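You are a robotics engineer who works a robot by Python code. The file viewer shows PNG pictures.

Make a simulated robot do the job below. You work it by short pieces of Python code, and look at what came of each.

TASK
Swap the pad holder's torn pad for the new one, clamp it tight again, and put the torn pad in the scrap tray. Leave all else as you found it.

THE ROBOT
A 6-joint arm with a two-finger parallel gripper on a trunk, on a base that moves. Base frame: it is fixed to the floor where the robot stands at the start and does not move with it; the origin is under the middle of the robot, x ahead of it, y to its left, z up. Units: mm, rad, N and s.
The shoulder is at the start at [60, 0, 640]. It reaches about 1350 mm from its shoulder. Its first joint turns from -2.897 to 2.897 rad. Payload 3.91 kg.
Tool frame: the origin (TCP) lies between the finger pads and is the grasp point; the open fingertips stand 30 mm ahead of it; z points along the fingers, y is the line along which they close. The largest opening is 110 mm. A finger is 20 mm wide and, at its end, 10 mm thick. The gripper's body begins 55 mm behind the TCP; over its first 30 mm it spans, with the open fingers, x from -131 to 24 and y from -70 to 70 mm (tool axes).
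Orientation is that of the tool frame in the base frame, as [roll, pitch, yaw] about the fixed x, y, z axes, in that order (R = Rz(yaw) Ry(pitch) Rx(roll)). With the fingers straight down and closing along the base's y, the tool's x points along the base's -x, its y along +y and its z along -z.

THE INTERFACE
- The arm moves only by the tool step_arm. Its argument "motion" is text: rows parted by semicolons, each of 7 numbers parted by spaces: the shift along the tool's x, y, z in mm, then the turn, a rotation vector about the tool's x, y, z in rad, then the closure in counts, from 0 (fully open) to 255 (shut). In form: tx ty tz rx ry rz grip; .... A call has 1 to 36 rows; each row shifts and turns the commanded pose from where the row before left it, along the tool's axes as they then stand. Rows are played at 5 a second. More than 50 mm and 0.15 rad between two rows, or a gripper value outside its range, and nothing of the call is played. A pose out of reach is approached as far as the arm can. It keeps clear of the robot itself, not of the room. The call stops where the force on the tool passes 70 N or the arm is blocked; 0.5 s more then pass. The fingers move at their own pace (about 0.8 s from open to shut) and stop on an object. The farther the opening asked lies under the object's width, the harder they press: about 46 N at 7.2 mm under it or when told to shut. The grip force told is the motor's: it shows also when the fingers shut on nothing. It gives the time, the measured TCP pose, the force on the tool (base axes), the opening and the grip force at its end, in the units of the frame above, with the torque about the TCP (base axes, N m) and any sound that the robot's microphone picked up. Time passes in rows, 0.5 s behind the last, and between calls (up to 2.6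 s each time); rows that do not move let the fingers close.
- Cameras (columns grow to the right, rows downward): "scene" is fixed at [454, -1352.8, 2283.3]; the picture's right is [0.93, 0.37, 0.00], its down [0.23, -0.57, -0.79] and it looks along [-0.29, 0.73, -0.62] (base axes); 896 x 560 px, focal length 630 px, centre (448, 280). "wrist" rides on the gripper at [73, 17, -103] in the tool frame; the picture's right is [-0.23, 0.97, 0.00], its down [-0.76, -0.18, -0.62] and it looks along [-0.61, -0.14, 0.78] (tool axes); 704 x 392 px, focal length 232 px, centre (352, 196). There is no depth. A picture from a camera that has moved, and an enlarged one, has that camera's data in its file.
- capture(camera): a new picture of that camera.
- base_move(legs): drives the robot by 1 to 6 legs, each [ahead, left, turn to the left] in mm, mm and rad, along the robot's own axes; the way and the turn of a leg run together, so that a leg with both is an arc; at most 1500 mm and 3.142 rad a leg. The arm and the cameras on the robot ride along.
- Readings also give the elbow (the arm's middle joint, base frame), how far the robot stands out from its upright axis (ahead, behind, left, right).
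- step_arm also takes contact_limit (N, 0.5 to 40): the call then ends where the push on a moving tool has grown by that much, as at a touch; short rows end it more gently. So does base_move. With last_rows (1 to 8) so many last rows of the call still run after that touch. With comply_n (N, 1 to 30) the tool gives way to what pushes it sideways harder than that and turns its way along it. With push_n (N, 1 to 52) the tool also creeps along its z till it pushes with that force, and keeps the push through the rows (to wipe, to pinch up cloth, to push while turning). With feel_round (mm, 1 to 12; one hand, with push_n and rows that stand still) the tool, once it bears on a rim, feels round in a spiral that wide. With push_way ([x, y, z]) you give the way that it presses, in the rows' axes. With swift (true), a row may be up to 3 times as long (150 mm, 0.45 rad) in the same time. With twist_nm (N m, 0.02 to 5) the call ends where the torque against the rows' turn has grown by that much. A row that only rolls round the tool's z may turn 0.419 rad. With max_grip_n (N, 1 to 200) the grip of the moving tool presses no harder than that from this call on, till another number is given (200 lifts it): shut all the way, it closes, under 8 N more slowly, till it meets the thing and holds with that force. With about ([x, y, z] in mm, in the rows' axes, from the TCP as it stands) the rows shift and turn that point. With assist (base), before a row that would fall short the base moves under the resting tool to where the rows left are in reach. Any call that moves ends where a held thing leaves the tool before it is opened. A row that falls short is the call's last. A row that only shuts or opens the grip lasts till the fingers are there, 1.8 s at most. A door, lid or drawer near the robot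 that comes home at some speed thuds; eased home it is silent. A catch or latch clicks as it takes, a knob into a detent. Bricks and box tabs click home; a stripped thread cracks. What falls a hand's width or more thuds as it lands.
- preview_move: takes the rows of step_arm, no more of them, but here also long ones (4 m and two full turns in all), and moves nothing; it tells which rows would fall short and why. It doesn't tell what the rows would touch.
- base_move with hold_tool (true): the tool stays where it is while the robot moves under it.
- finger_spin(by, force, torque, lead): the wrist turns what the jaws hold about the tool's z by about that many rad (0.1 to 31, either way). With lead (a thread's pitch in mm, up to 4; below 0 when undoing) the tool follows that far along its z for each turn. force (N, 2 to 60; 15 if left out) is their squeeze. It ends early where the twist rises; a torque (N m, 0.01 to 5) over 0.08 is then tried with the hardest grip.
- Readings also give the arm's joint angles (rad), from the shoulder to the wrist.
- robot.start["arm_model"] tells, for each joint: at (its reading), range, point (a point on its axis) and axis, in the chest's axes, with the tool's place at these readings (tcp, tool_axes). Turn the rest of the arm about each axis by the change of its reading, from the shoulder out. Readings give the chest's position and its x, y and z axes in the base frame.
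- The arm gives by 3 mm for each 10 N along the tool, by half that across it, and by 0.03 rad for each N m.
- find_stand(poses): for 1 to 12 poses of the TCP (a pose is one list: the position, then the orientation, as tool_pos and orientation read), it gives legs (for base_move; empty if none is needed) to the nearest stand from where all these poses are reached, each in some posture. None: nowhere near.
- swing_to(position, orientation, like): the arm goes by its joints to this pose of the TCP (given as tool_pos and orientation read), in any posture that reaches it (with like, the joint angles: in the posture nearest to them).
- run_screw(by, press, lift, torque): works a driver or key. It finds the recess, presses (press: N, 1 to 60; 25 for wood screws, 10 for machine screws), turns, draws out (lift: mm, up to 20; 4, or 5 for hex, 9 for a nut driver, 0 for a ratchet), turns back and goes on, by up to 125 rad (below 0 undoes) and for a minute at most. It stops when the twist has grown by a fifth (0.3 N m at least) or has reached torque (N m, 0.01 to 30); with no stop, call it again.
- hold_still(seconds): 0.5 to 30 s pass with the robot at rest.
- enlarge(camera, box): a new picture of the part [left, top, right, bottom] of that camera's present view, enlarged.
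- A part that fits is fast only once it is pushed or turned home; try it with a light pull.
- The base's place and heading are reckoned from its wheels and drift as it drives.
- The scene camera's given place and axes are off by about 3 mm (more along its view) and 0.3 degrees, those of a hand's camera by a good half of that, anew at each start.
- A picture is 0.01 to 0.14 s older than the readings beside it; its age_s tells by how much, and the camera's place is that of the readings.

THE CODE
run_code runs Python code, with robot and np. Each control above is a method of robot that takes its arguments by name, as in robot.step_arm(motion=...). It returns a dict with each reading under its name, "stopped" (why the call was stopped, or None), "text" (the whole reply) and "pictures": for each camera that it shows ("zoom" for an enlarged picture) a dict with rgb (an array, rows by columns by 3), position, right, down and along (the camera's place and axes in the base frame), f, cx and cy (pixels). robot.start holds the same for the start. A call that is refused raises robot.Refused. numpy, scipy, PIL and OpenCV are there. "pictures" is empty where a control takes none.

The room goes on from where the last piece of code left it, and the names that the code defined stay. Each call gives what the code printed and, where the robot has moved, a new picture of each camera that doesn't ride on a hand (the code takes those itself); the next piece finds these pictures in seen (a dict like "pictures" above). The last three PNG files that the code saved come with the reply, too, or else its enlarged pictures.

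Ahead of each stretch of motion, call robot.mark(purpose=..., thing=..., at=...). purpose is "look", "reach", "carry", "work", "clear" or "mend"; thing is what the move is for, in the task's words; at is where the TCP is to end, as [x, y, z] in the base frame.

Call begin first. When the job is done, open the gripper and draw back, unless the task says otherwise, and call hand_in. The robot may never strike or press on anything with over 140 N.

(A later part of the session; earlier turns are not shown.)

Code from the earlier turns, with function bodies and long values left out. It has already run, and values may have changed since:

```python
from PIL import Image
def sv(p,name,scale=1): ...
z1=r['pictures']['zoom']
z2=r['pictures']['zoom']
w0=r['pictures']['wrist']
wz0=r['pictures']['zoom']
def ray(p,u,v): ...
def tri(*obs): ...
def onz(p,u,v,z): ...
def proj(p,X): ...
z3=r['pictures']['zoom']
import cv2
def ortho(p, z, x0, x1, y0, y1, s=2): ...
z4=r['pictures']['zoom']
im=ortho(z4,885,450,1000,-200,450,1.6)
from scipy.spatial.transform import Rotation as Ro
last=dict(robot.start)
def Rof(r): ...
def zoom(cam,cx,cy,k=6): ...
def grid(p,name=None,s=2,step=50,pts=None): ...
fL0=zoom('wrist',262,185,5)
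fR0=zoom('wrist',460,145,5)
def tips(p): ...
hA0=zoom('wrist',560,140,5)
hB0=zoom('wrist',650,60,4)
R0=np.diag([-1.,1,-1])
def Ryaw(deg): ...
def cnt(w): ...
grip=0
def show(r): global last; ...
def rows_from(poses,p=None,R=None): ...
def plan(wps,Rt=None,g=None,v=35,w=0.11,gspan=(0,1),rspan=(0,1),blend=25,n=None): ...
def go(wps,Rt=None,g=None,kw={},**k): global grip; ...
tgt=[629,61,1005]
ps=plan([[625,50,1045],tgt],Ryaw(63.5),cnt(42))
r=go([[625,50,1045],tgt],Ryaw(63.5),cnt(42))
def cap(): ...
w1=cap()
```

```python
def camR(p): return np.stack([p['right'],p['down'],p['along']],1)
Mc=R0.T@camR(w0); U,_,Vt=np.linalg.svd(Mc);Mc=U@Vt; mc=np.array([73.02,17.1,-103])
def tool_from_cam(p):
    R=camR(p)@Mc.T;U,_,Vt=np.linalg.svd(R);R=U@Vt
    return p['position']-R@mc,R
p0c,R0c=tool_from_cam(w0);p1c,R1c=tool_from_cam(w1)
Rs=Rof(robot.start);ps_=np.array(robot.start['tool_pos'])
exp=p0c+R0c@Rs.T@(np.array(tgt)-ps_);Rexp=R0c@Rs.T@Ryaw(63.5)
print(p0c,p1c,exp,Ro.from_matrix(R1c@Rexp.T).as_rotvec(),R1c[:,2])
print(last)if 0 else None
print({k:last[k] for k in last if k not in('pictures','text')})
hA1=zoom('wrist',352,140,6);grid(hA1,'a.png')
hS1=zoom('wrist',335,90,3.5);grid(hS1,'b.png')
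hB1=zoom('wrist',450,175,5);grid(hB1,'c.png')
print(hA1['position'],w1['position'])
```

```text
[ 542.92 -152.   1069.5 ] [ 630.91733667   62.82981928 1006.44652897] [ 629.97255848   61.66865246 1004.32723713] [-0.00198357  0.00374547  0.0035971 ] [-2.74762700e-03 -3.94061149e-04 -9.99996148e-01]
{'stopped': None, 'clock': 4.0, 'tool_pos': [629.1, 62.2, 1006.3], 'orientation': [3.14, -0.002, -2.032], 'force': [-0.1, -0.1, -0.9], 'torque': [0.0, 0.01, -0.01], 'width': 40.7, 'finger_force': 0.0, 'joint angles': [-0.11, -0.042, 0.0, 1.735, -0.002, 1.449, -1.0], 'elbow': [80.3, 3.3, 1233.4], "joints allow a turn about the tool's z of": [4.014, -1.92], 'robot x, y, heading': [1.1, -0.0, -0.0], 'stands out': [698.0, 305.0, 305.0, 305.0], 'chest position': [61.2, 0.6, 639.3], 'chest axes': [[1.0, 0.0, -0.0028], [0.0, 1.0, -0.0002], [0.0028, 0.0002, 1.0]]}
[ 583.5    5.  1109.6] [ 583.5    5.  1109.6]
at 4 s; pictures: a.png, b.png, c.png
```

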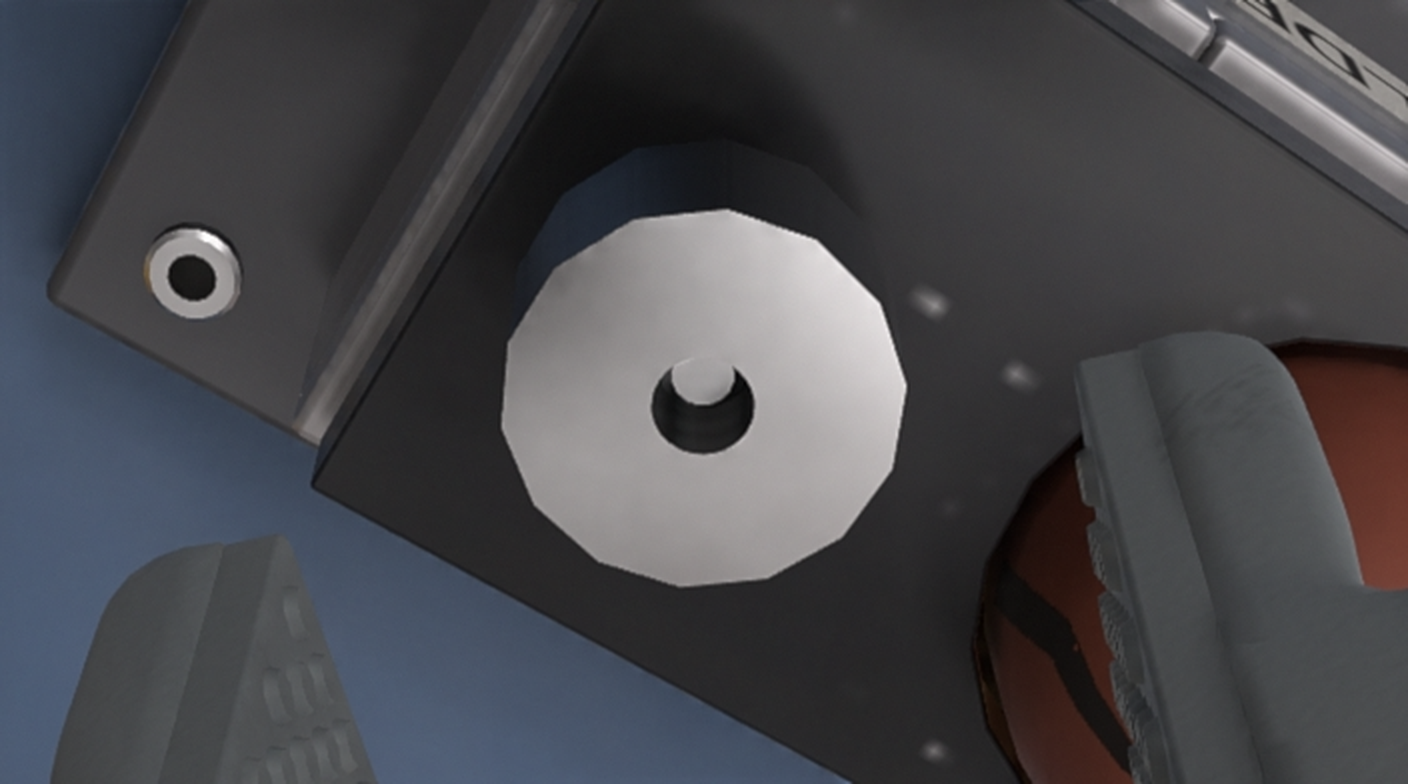

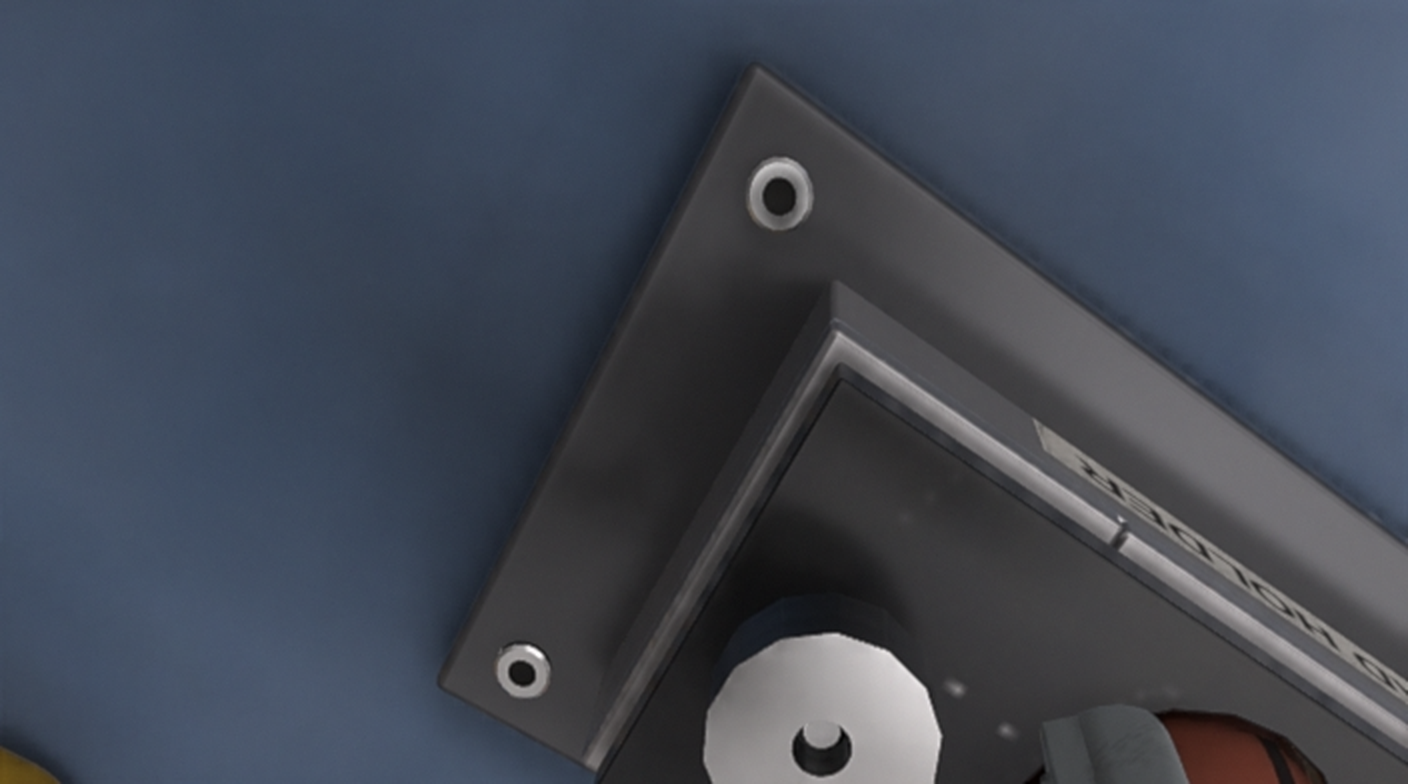

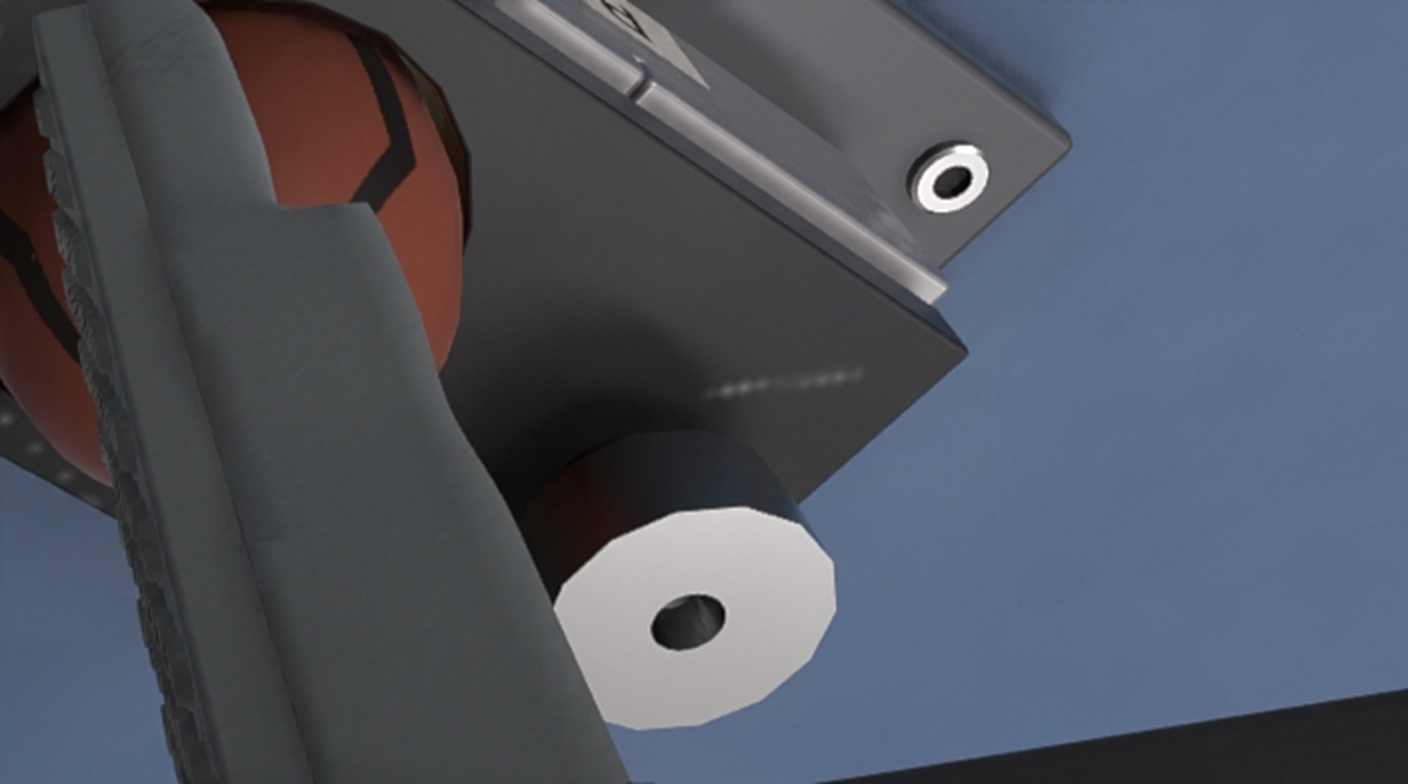

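```python
s1=zoom('scene',685,372,8);grid(s1,'a.png',1.5)
f1=zoom('wrist',355,158,6);f1['tp'],f1['tR']=tool_from_cam(f1);grid(f1,'b.png',pts=tips(f1))
grid(hB0,'c.png')
```

```text
at 4 s; pictures: a.png, b.png, c.png
```

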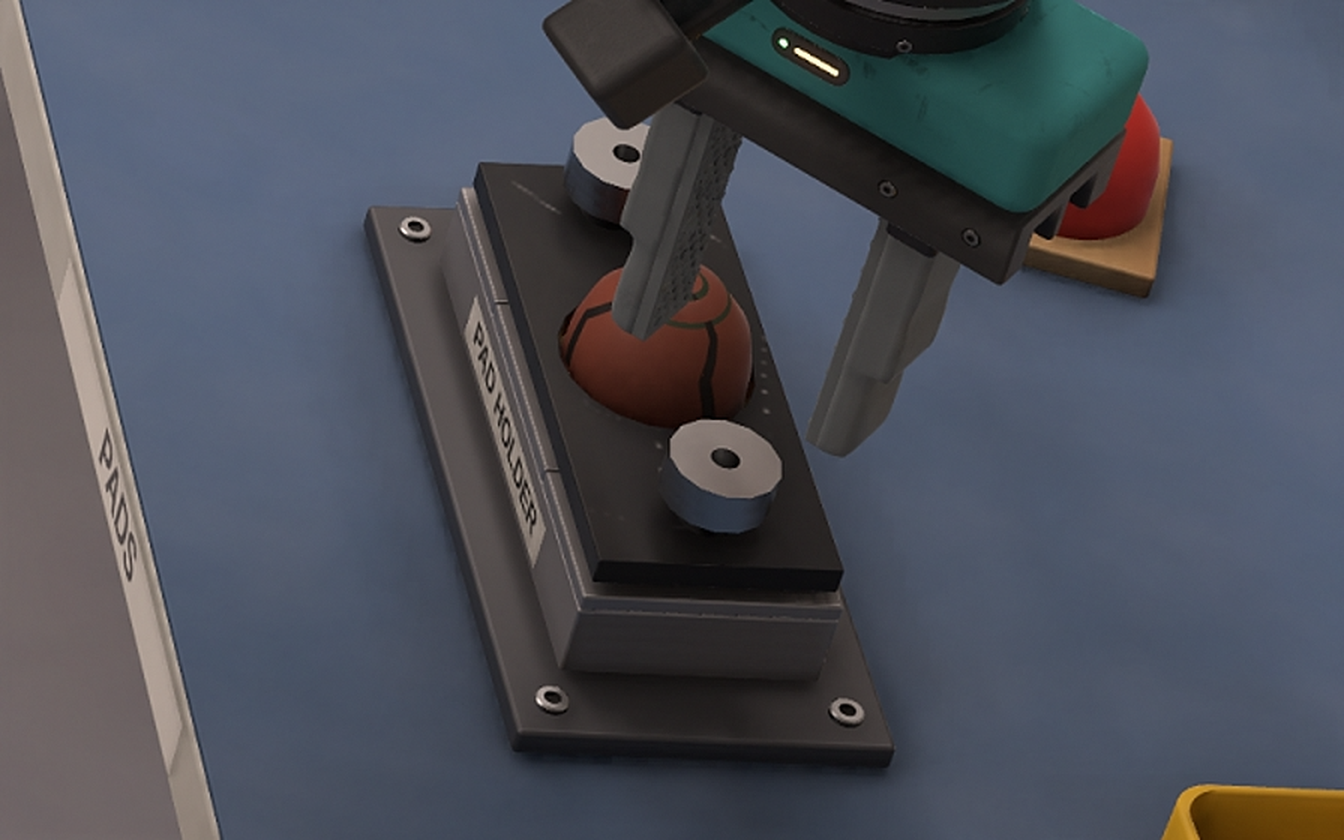

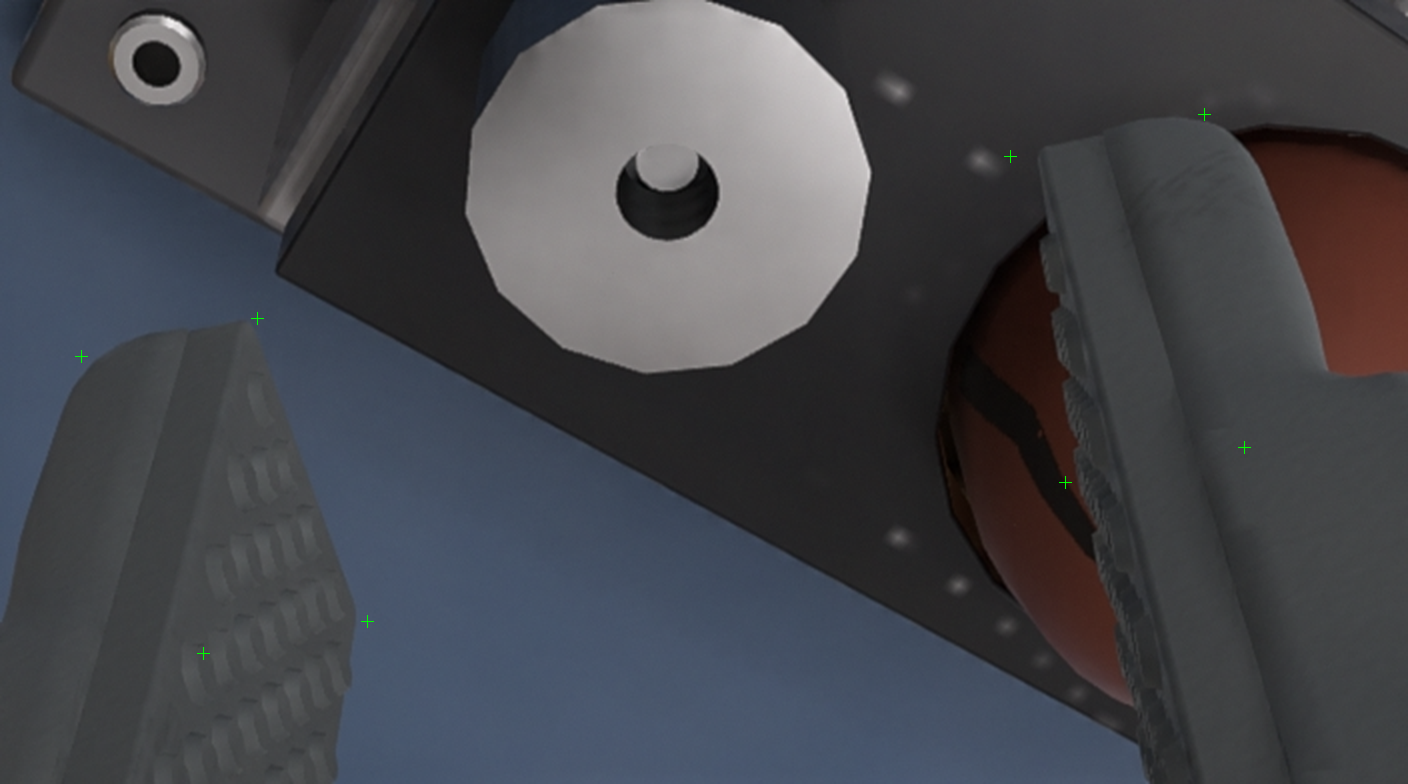

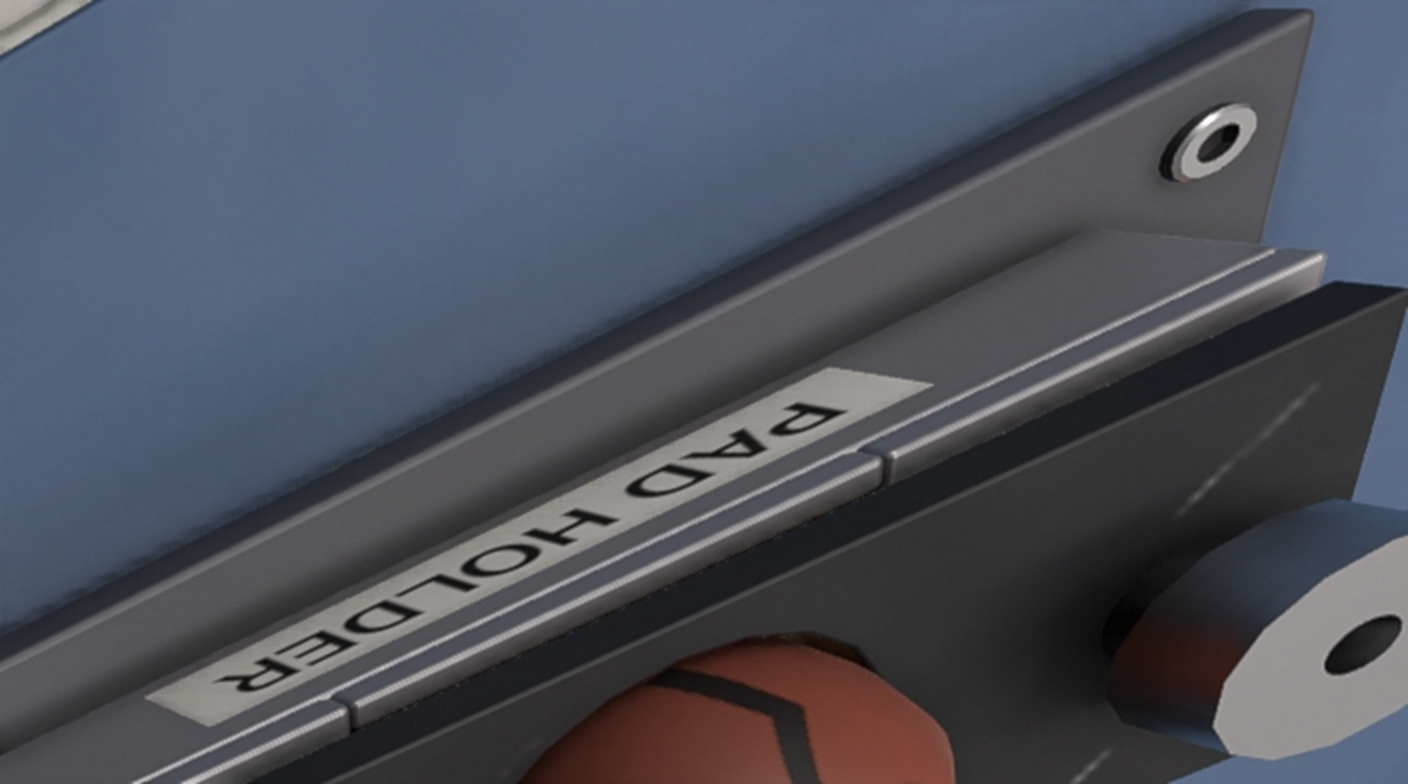

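```python
from scipy.optimize import least_squares
views={}
def addview(name,p,r=None):
    r=last if r is None else r
    pc,Rc=tool_from_cam(p)
    views[name]=dict(pc=pc,Rc=Rc,pr=np.array(r['tool_pos']),Rr=Rof(r))
addview('v0',w0,robot.start);addview('v1',w1)
obs=[];fobs=[]
def O(view,p,s,**k):
    for n,(u,v) in k.items(): obs.append((view,p,n,u/s,v/s))
O('v0',hA0,2,s1=(177,118),s2=(259,558),nA=(788,444),c1=(482,223),c2=(523,614))
O('v0',hB0,2,s3=(1217,143),nB=(1363,645),c3=(1410,290))
O('v1',hS1,2,s1=(779,196),c1=(841,378));O('v1',hA1,2,s2=(192,277),nA=(703,405),c2=(313,486));O('v1',hB1,2,s3=(952,181),nB=(688,622),c3=(968,352))
O('sc',s1,1.5,s1=(552,697),s2=(847,709),s3=(415,227),nA=(725,458),nB=(626,153),c1=(599,561),c2=(843,570),c3=(479,163))
fobs=[(fL0,10,-1,110,750/2,165/2),(fL0,-10,-1,110,876/2,401/2),(fR0,10,1,110,517/2,190/2),(fR0,-10,1,110,515/2,477/2),
      (f1,10,-1,41,248/2,320/2),(f1,-10,-1,41,357/2,605/2),(f1,10,1,41,1038/2,148/2)]
PT={}
def pr(C,Rc,p,X,fs=0):
    d=Rc.T@(X-C);return np.array([p['cx']+p['f']*(1+fs)*d[0]/d[2],p['cy']+p['f']*(1+fs)*d[1]/d[2]])
rvm=lambda v:Ro.from_rotvec(v).as_matrix()
U,_,Vt=np.linalg.svd(camR(s1));Rsc=U@Vt
level=[('s1','s2'),('s1','s3'),('nA','nB'),('c1','c2'),('c1','c3')]
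def bundle(verbose=True):
    global CAL
    names=sorted({o[2] for o in obs});vn=list(views)
    for n in names:
        if n not in PT: PT[n]=tri(*[(o[1],o[3],o[4]) for o in obs if o[2]==n])[0]
    x0=np.r_[np.zeros(17),np.zeros(6*len(vn)),np.concatenate([PT[n] for n in names])]
    def unpack(x):
        V={}
        for i,n in enumerate(vn):
            d=x[17+6*i:23+6*i];V[n]=(views[n]['pc']+d[:3],rvm(d[3:]/1000)@views[n]['Rc'])
        P={n:x[17+6*len(vn)+3*i:][:3] for i,n in enumerate(names)}
        return dict(m=mc+x[:3],M=rvm(x[3:6]/1000)@Mc,sp=s1['position']+x[6:9],sR=rvm(x[9:12]/1000)@Rsc,fw=x[12]/1000,fs=x[13]/1000,fin=x[14:17],V=V,P=P)
    def res(x):
        c=unpack(x);r=[x[:3]/1.7,x[3:6]/3,x[6:9]/4,x[9:12]/5,x[12:14]/3,(x[14:17]-[-0.3,0.5,0])/[0.5,0.5,0.3]]
        for n in vn:
            p,R=c['V'][n];w=views[n]
            r+=[(p-w['pc'])/0.6,(p-w['pr'])/0.6,Ro.from_matrix(R@w['Rc'].T).as_rotvec()/0.001,Ro.from_matrix(R@w['Rr'].T).as_rotvec()/0.0015]
        for a,b in level: r.append([(c['P'][a][2]-c['P'][b][2])/0.15])
        for p,xx,sg,w,u,v in fobs:
            X=np.array([xx+np.sign(xx)*c['fin'][0],sg*(w/2+c['fin'][1]),30+c['fin'][2]])
            r.append((pr(c['m'],c['M'],p,X,c['fw'])-[u,v])/2.5)
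        for vw,p,n,u,v in obs:
            if vw=='sc': r.append((pr(c['sp'],c['sR'],p,c['P'][n],c['fs'])-[u,v])/0.8)
            else:
                tp,R=c['V'][vw];r.append((pr(tp+R@c['m'],R@c['M'],p,c['P'][n],c['fw'])-[u,v])/1.0)
        return np.concatenate(r)
    s=least_squares(res,x0);CAL=unpack(s.x);PT.update(CAL['P'])
    sd=np.sqrt(np.diag(np.linalg.inv(s.jac.T@s.jac)))
    if verbose:
        print('cost',2*s.cost,'dof',len(s.fun)-len(x0),'par',s.x[:17].round(2),'sd',sd[:17].round(2))
        for i,n in enumerate(vn): print(n,CAL['V'][n][0].round(2),'-cam',(CAL['V'][n][0]-views[n]['pc']).round(2),'-read',(CAL['V'][n][0]-views[n]['pr']).round(2))
        for i,n in enumerate(names): print(n,PT[n].round(2),sd[17+6*len(vn)+3*i:][:3].round(2))
        e=s.fun[-2*len(obs):].reshape(-1,2)
        print([(o[0],o[2],x.round(1)) for o,x in zip(obs,e) if np.abs(x).max()>1.8])
bundle()
def fix(p,view=None):
    q=dict(p)
    if view=='sc': C,R,f=CAL['sp'],CAL['sR'],CAL['fs']
    else:
        if view is None:
            tp,tR=tool_from_cam(p);tp=(tp+p['tp'])/2
        elif isinstance(view,str): tp,tR=CAL['V'][view]
        else: tp,tR=view
        C,R,f=tp+tR@CAL['m'],tR@CAL['M'],CAL['fw'];q['tp']=tp;q['tR']=tR
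    q.update(position=C,right=R[:,0],down=R[:,1],along=R[:,2],f=p['f']*(1+f));return q
d=PT['nB']-PT['nA'];print(np.linalg.norm(d),np.degrees(np.arctan2(-d[0],d[1])))
d=PT['s3']-PT['s1'];print(np.linalg.norm(d),np.degrees(np.arctan2(-d[0],d[1])))
d=PT['c3']-PT['c1'];print(np.linalg.norm(d),np.degrees(np.arctan2(-d[0],d[1])),np.linalg.norm(PT['c2']-PT['c1']))
q=fix(hA1,'v1');zt=PT['nA'][2]
print([np.linalg.norm(onz(q,u/2,v/2,zt)-PT['nA']).round(1) for u,v in [(906,385),(501,424),(727,209),(681,587),(652,405),(754,405)]])
for dz in range(0,20,1): print(dz,(proj(q,PT['nA']-[0,0,dz])*2).round(),(proj(q,onz(q,727/2,209/2,zt)-[0,0,dz])*2).round())
q=fix(hA0,'v0')
for dz in range(0,16,1): print(dz,(proj(q,PT['c1']-[0,0,dz])*2).round())
```

```text
cost 21.215935823693357 dof 55 par [-0.43 -0.74  0.35 -0.91 -1.69 -0.32  0.19 -1.49  0.1  -1.93  4.39 -3.34
 -1.32 -1.01 -0.4   0.76 -0.01] sd [0.49 0.31 0.74 1.63 1.77 1.65 3.42 3.48 3.6  1.67 2.27 1.99 2.42 2.65
 0.13 0.2  0.3 ]
v0 [ 542.62 -152.18 1070.14] -cam [-0.3  -0.18  0.64] -read [ 0.52  0.42 -0.46]
v1 [ 629.9    62.41 1006.28] -cam [-1.02 -0.42 -0.17] -read [ 0.8   0.21 -0.02]
c1 [609.45  40.32 925.27] [0.53 0.5  1.13]
c2 [663.93  58.21 925.25] [0.63 0.56 1.13]
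c3 [567.42 168.81 925.28] [0.53 0.84 1.13]
nA [631.83  64.14 945.52] [0.57 0.57 1.14]
nB [599.57 162.87 945.52] [0.56 0.89 1.14]
s1 [607.35  26.75 889.64] [0.54 0.49 1.2 ]
s2 [673.87  48.55 889.66] [0.66 0.56 1.2 ]
s3 [557.64 178.61 889.64] [0.54 0.86 1.2 ]
[]
103.86935454062892 18.095750949948926
159.7850159575531 18.127054345154775
135.1899397379067 18.11393083338523 57.34072249482948
[np.float64(13.0), np.float64(13.1), np.float64(12.9), np.float64(13.2), np.float64(3.3), np.float64(3.3)]
0 [703. 405.] [728. 209.]
1 [703. 398.] [728. 203.]
2 [703. 391.] [728. 197.]
3 [703. 385.] [727. 190.]
4 [703. 378.] [727. 184.]
5 [703. 371.] [727. 178.]
6 [703. 365.] [727. 172.]
7 [703. 359.] [727. 167.]
8 [703. 352.] [727. 161.]
9 [703. 346.] [727. 155.]
10 [703. 339.] [726. 149.]
11 [703. 333.] [726. 144.]
12 [703. 327.] [726. 138.]
13 [703. 321.] [726. 132.]
14 [703. 315.] [726. 127.]
15 [703. 309.] [726. 121.]
16 [703. 303.] [726. 116.]
17 [703. 297.] [725. 111.]
18 [703. 291.] [725. 105.]
19 [703. 285.] [725. 100.]
0 [480. 222.]
1 [474. 218.]
2 [469. 215.]
3 [463. 212.]
4 [457. 208.]
5 [452. 205.]
6 [446. 201.]
7 [441. 198.]
8 [435. 195.]
9 [430. 191.]
10 [424. 188.]
11 [419. 185.]
12 [413. 182.]
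13 [408. 178.]
14 [403. 175.]
15 [397. 172.]
at 4 s; pictures: none, as the robot has not moved
```

```python
def setest(p,R):
    global last
    last=dict(last);last['tool_pos']=list(np.round(p,2));last['orientation']=list(Ro.from_matrix(R).as_euler('xyz'))
def est():
    p=cap();pc,Rc=tool_from_cam(p)
    P=(pc+p['tp'])/2;R=Ro.from_matrix([Rc,p['tR']]).mean([2,1]).as_matrix()
    print('cam',pc.round(1),'est',P.round(2),'yaw %.2f'%np.degrees(np.arctan2(-R[1,0],-R[0,0])),R[:,2].round(4));return P,R,p
setest(*CAL['V']['v1'])
nA=PT['nA'].copy();nB=PT['nB'].copy()
r=go([[nA[0],nA[1],985],[nA[0],nA[1],962]],Ryaw(63.5),v=12,blend=8)
P,R,w2=est()
hA2=zoom('wrist',355,160,6);grid(hA2,'a.png',pts=[proj(fix(hA2,(P,R)),nA),proj(fix(hA2,(P,R)),P+R@[0,0,P[2]-nA[2]])])
hS2=zoom('wrist',335,115,3.5);grid(hS2,'b.png',pts=[proj(fix(hS2,(P,R)),x) for x in PT.values()])
addview('v2',w2)
```

```text
pos [629.7, 64.1, 962.6] yaw 63.52 z [ 0.0019  0.0024 -1.    ] F [0.2, 0.8, 0.0] T [0.01, 0.01, 0.01] w 40.7 ff 0.0 stop None
    ["joints allow a turn about the tool's z of: [4.014, -1.92]"] q7 -0.998
cam [630.5  64.1 963.5] est [630.1   64.09 963.07] yaw 63.61 [ 0.0037  0.0023 -1.    ]
at 6 s; pictures: scene, a.png, b.png
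```

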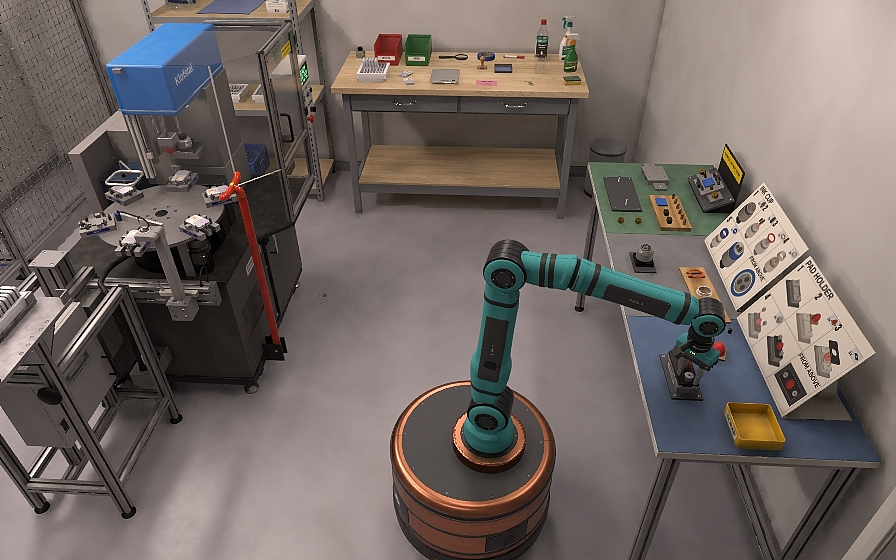

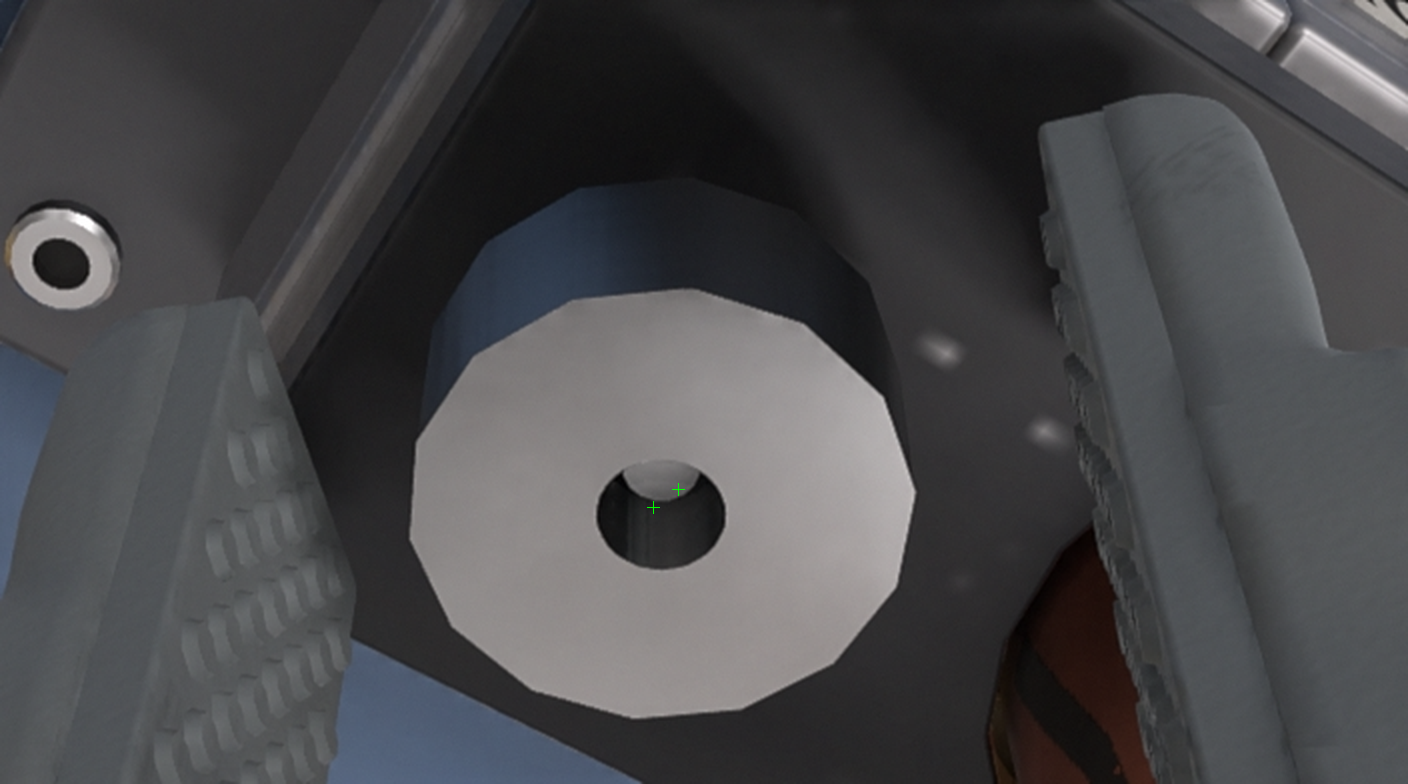

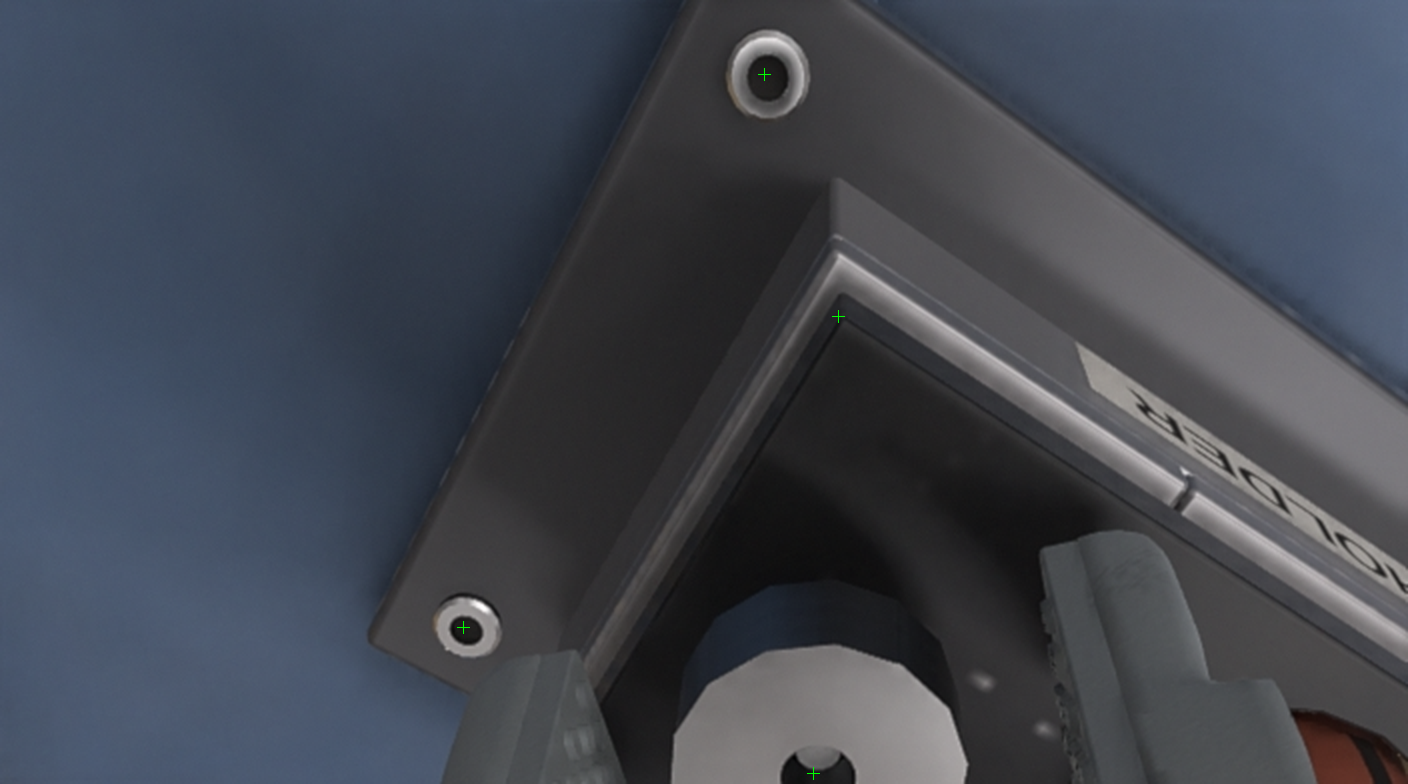

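```python
O('v2',hA2,2,nA=(661,514),s2=(61,263));O('v2',hS2,2,s1=(768,78),c1=(843,319))
bundle()
p,R=CAL['V']['v2'];print(R.T@(PT['nA']-p),R[:,2])
```

```text
cost 28.427418533559532 dof 69 par [-0.36 -0.82  0.28 -1.38 -1.88 -0.59  0.19 -1.53  0.14 -1.79  4.38 -3.22
 -1.49 -1.03 -0.39  0.78 -0.01] sd [0.47 0.3  0.73 1.53 1.69 1.6  3.41 3.44 3.59 1.66 2.25 1.96 2.37 2.61
 0.13 0.2  0.3 ]
v0 [ 542.61 -152.12 1070.15] -cam [-0.31 -0.12  0.65] -read [ 0.51  0.48 -0.45]
v1 [ 629.84   62.59 1006.38] -cam [-1.08 -0.24 -0.07] -read [0.74 0.39 0.08]
v2 [630.18  63.85 962.96] -cam [-0.33 -0.22 -0.59] -read [ 0.48 -0.25  0.36]
c1 [609.31  40.45 925.52] [0.43 0.43 1.04]
c2 [663.8   58.35 925.5 ] [0.54 0.5  1.04]
c3 [567.28 168.96 925.53] [0.43 0.76 1.04]
nA [631.71  64.29 945.77] [0.48 0.52 1.05]
nB [599.44 163.04 945.77] [0.47 0.81 1.05]
s1 [607.24  26.93 889.88] [0.44 0.41 1.09]
s2 [673.76  48.71 889.9 ] [0.57 0.48 1.09]
s3 [557.49 178.78 889.89] [0.44 0.77 1.09]
[]
[-1.01206388 -1.13906902 17.19984207] [ 0.00370147  0.00222303 -0.99999068]
at 6 s; pictures: none, as the robot has not moved
```

```python
nA=PT['nA'].copy();nB=PT['nB'].copy()
setest(*CAL['V']['v2'])
r=go([[nA[0],nA[1],962.5]],Ryaw(63.5),cnt(34),n=2)
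P,R,_=est()
hA3=zoom('wrist',355,160,6);grid(hA3,'a.png',pts=[proj(fix(hA3,(P,R)),P+R@[0,0,P[2]-nA[2]])])
robot.mark(purpose='work',thing='near thumb nut (undo)',at=[nA[0],nA[1],975])
r=show(robot.finger_spin(by=-6.28,force=30,torque=1.0,lead=-1.0))
P,R,w4=est()
hA4=zoom('wrist',355,160,6);grid(hA4,'b.png',pts=[proj(fix(hA4,(P,R)),P+R@[0,0,17])])
grid(zoom('scene',688,376,12),'c.png',1.2)
```

```text
pos [631.4, 64.1, 962.4] yaw 63.12 z [ 4.0e-04  2.1e-03 -1.0e+00] F [0.3, -0.1, 0.0] T [-0.02, 0.01, -0.03] w 34.0 ff 0.0 stop None
    ["joints allow a turn about the tool's z of: [4.014, -1.92]"] q7 -0.99
cam [632.6  64.3 961.7] est [631.98  64.21 962.03] yaw 63.14 [ 9.0e-04  1.9e-03 -1.0e+00]
pos [631.7, 62.4, 965.4] yaw 63.12 z [-5.e-04  3.e-04 -1.e+00] F [0.4, -0.7, 0.3] T [-0.01, 0.01, 0.02] w 39.0 ff 0.0 stop None
    ['mean force: [-0.19, 0.33, -2.37]', 'fingers rolled: -6.283', 'strokes: 4'] q7 -0.99
cam [633.2  65.6 964.3] est [632.47  63.98 964.83] yaw 63.14 [ 0.0011  0.001  -1.    ]
at 25 s; pictures: scene, a.png, b.png, c.png
```

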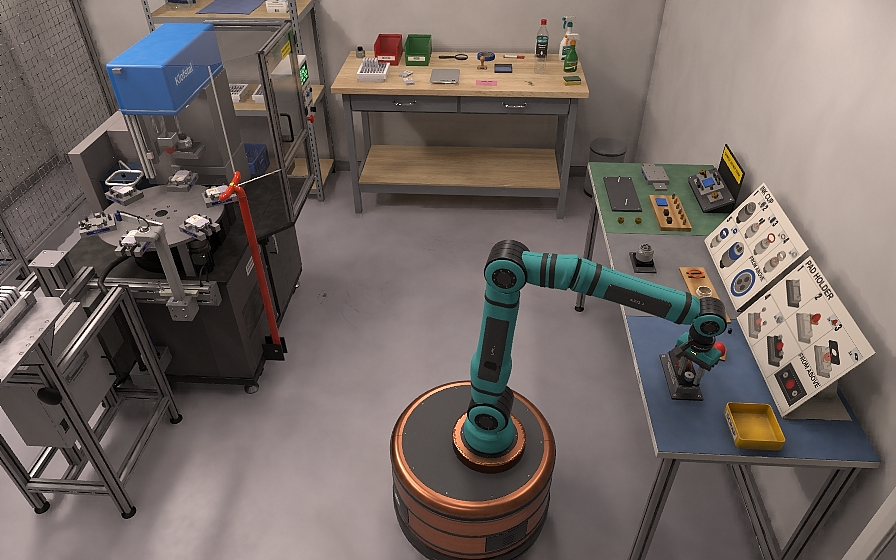

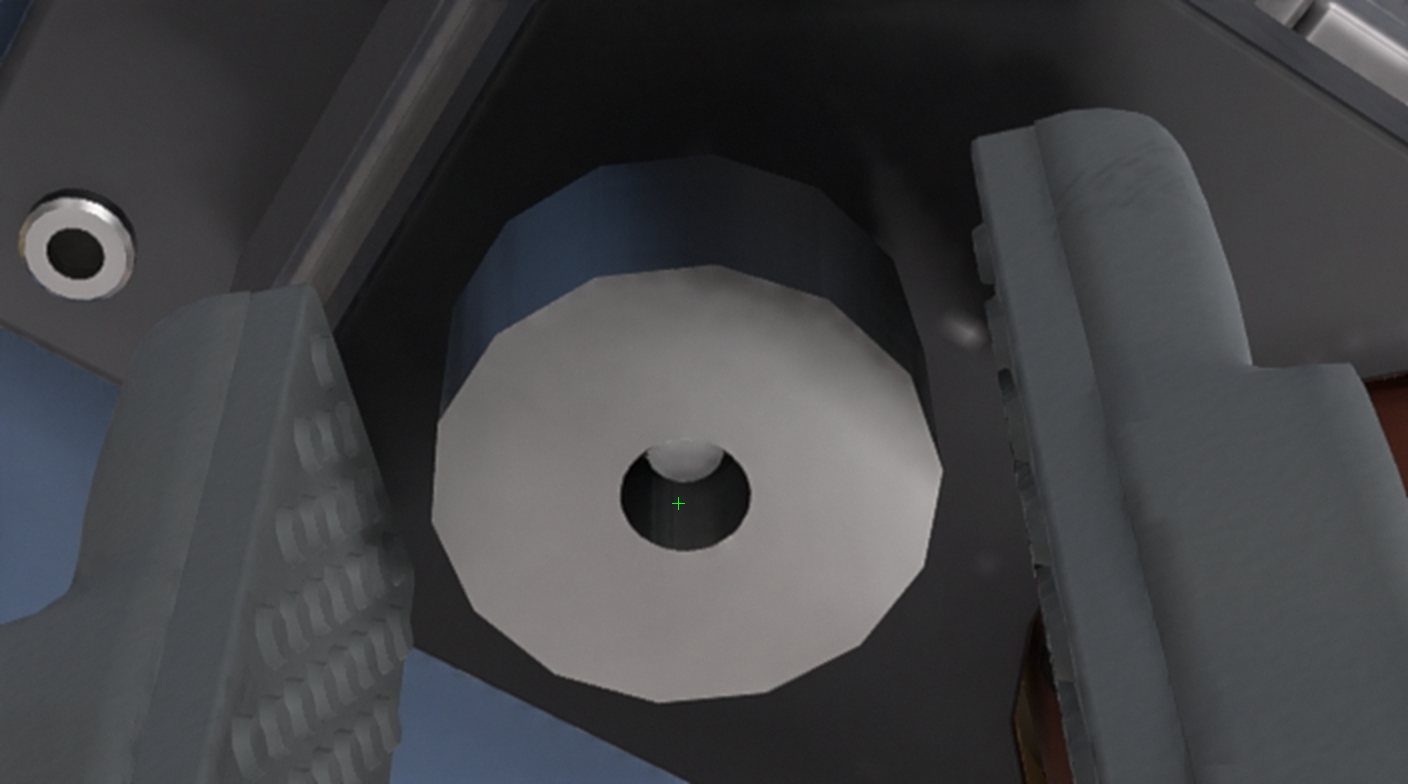

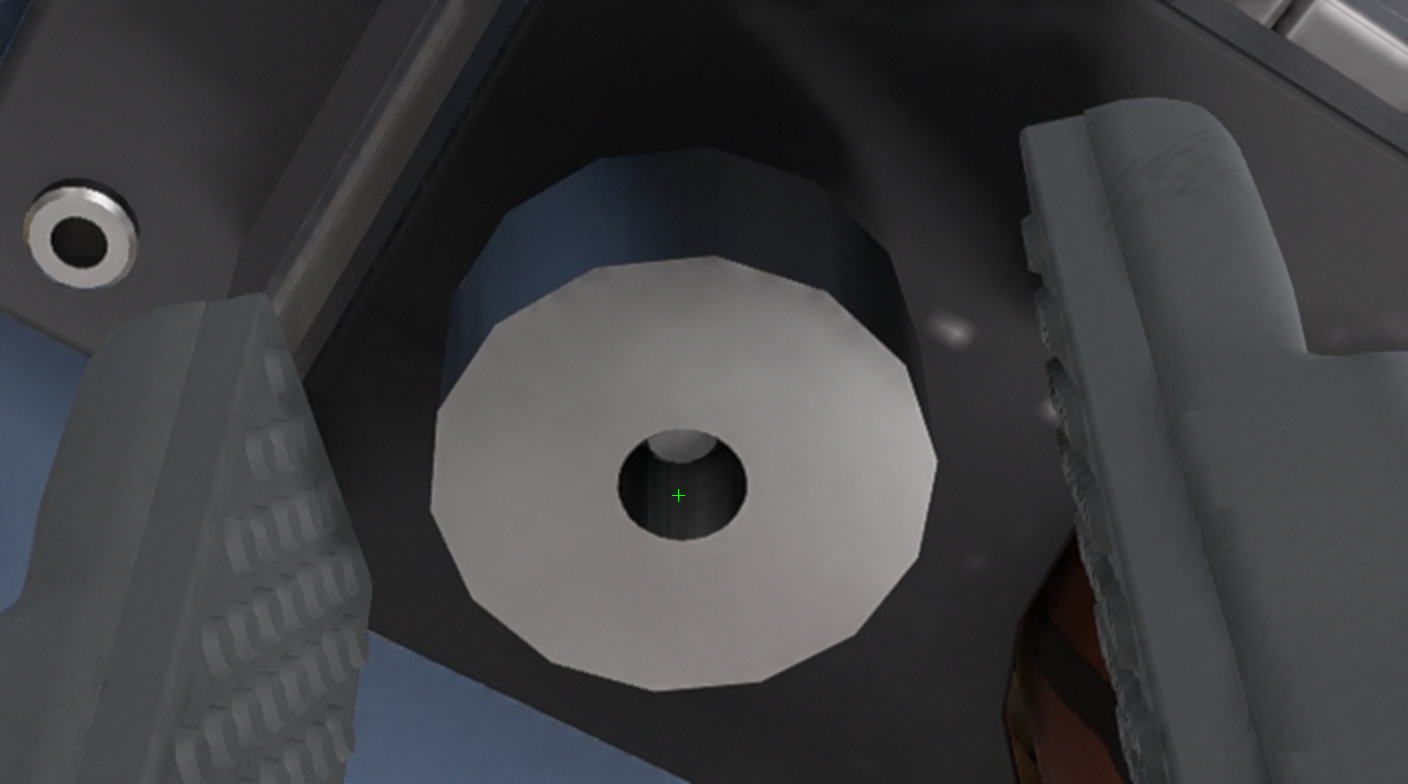

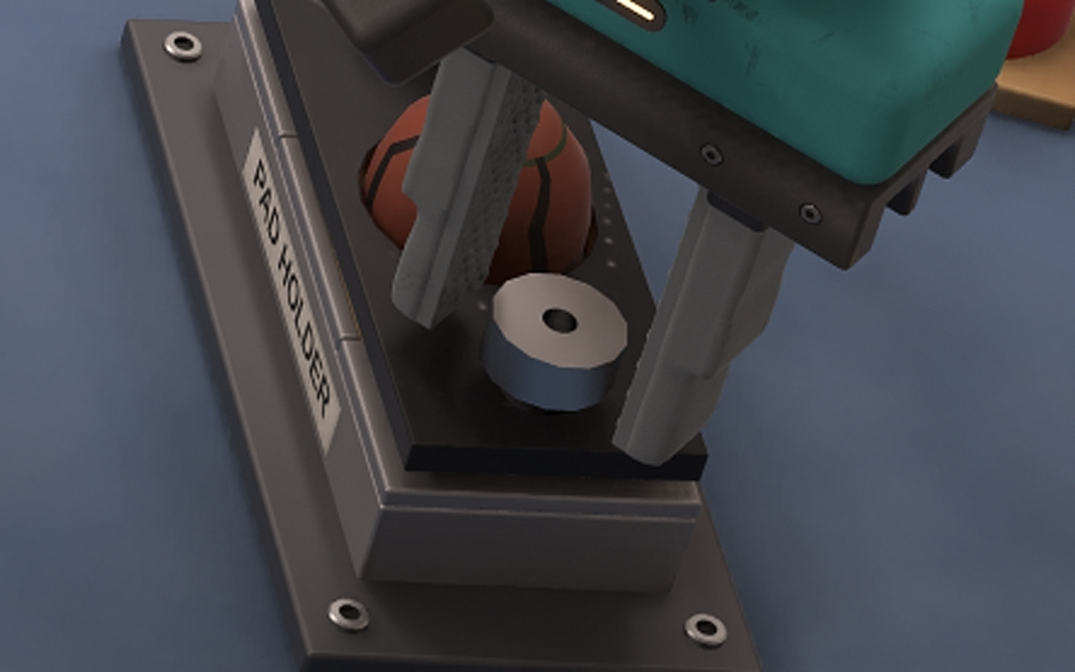

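```python
r=show(robot.finger_spin(by=-31,force=20,lead=-1.0))
P,R,w5=est()
hA5=zoom('wrist',355,160,6);grid(hA5,'b.png',pts=[proj(fix(hA5,(P,R)),P+R@[0,0,17])])
grid(zoom('scene',688,376,12),'c.png',1.2)
```

```text
pos [632.3, 63.5, 971.0] yaw 152.38 z [ 0.0056 -0.     -1.    ] F [0.3, -0.2, -0.4] T [0.02, 0.03, 0.0] w 25.3 ff 16.5 stop it has come off its thread and is still held
    ['fingers rolled: -20.42', 'strokes: 8', 'stopped: it has come off its thread and is still held'] q7 -2.55
cam [631.5  63.8 973.2] est [631.92  63.65 972.08] yaw 152.44 [ 0.005   0.0018 -1.    ]
at 80 s; pictures: scene, b.png, c.png
```

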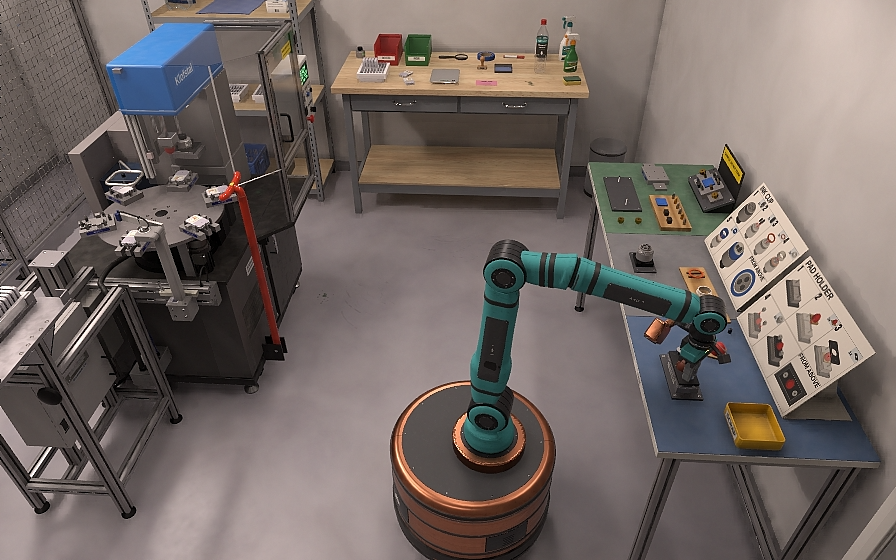

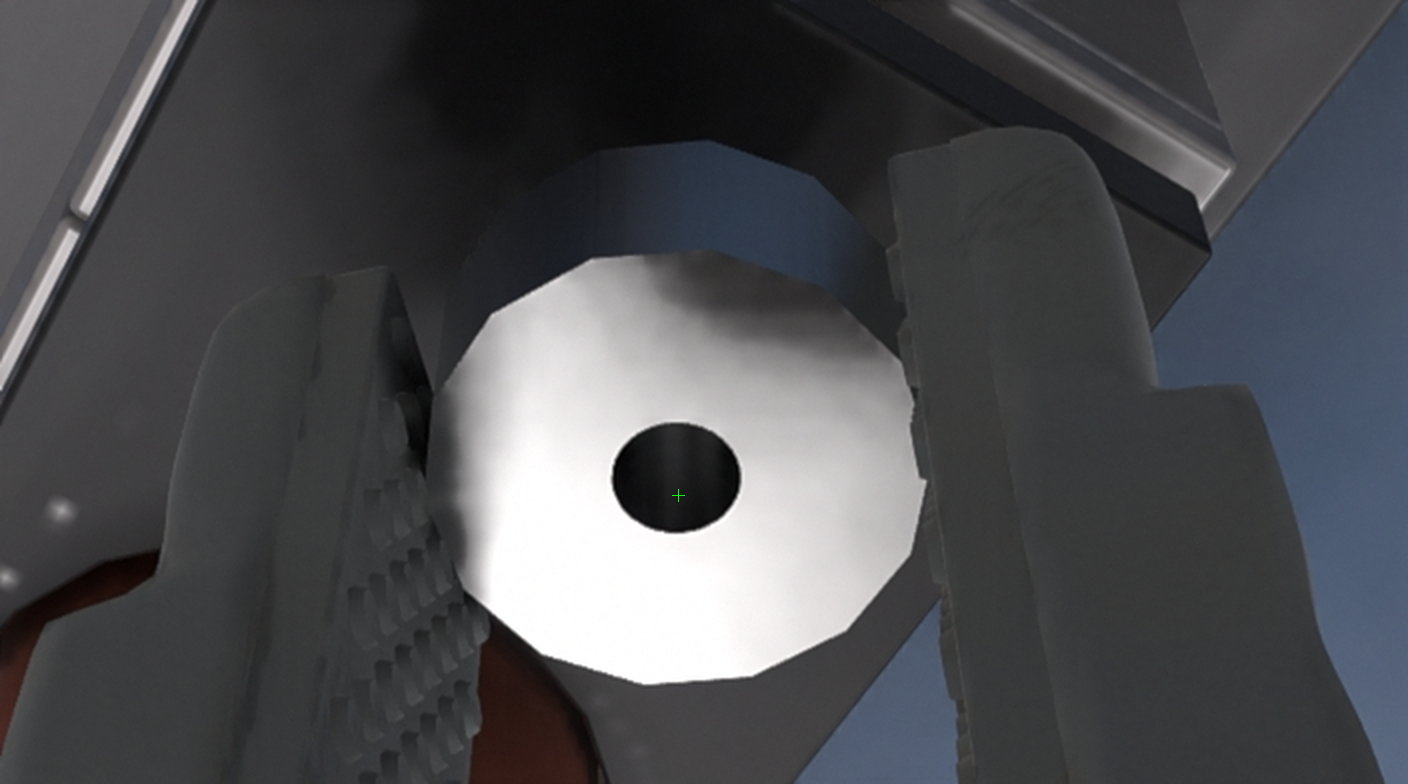

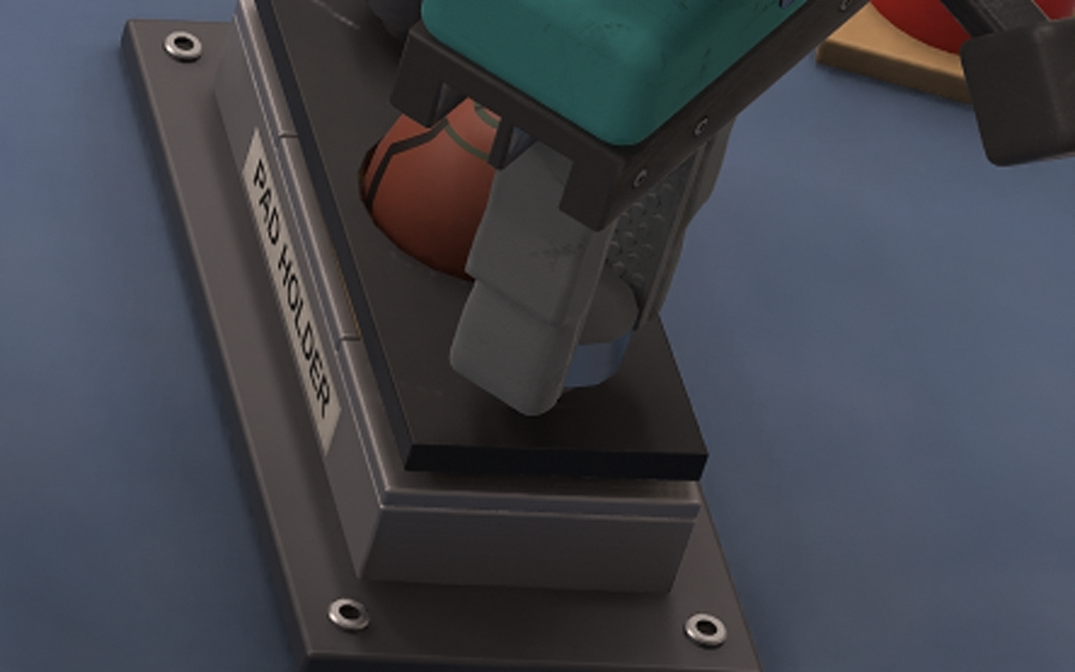

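```python
print('table corner',tri((fix(z2,'sc'),199,527),(fix(w0,'v0'),675/2,262/2)))
print('pad top',tri((fix(s1,'sc'),690/1.5,285/1.5),(fix(wz0,'v0'),1114/2,538/2)))
print('base corner top',tri((fix(s1,'sc'),512/1.5,735/1.5),(fix(hA0,'v0'),76/2,88/2)),'bot',tri((fix(s1,'sc'),511/1.5,751/1.5),(fix(hA0,'v0'),43/2,68/2)))
addview('v5',w5)
grid(w5,'a.png',pts=[proj(fix(w5,(P,R)),x) for x in PT.values()])
g5=zoom('wrist',360,110,2.5);grid(g5,'b.png',pts=[proj(fix(g5,(P,R)),x) for x in PT.values()])
print({n:(proj(fix(g5,(P,R)),x)*2).round() for n,x in PT.items()})
```

```text
table corner (array([ 587. , -182.8,  877.2]), [0.4, 0.4])
pad top (array([618.1, 117.5, 949.9]), [0.5, 0.5])
base corner top (array([600.6,  14.7, 887.5]), [1.1, 1.1]) bot (array([600.9,  14.5, 881.2]), [0.1, 0.1])
{'c1': array([896., 588.]), 'c2': array([536., 374.]), 'c3': array([ 483., 1101.]), 'nA': array([666., 651.]), 'nB': array([ 359., 1093.]), 's1': array([939., 445.]), 's2': array([558., 195.]), 's3': array([ 503., 1016.])}
at 80 s; pictures: a.png, b.png
```

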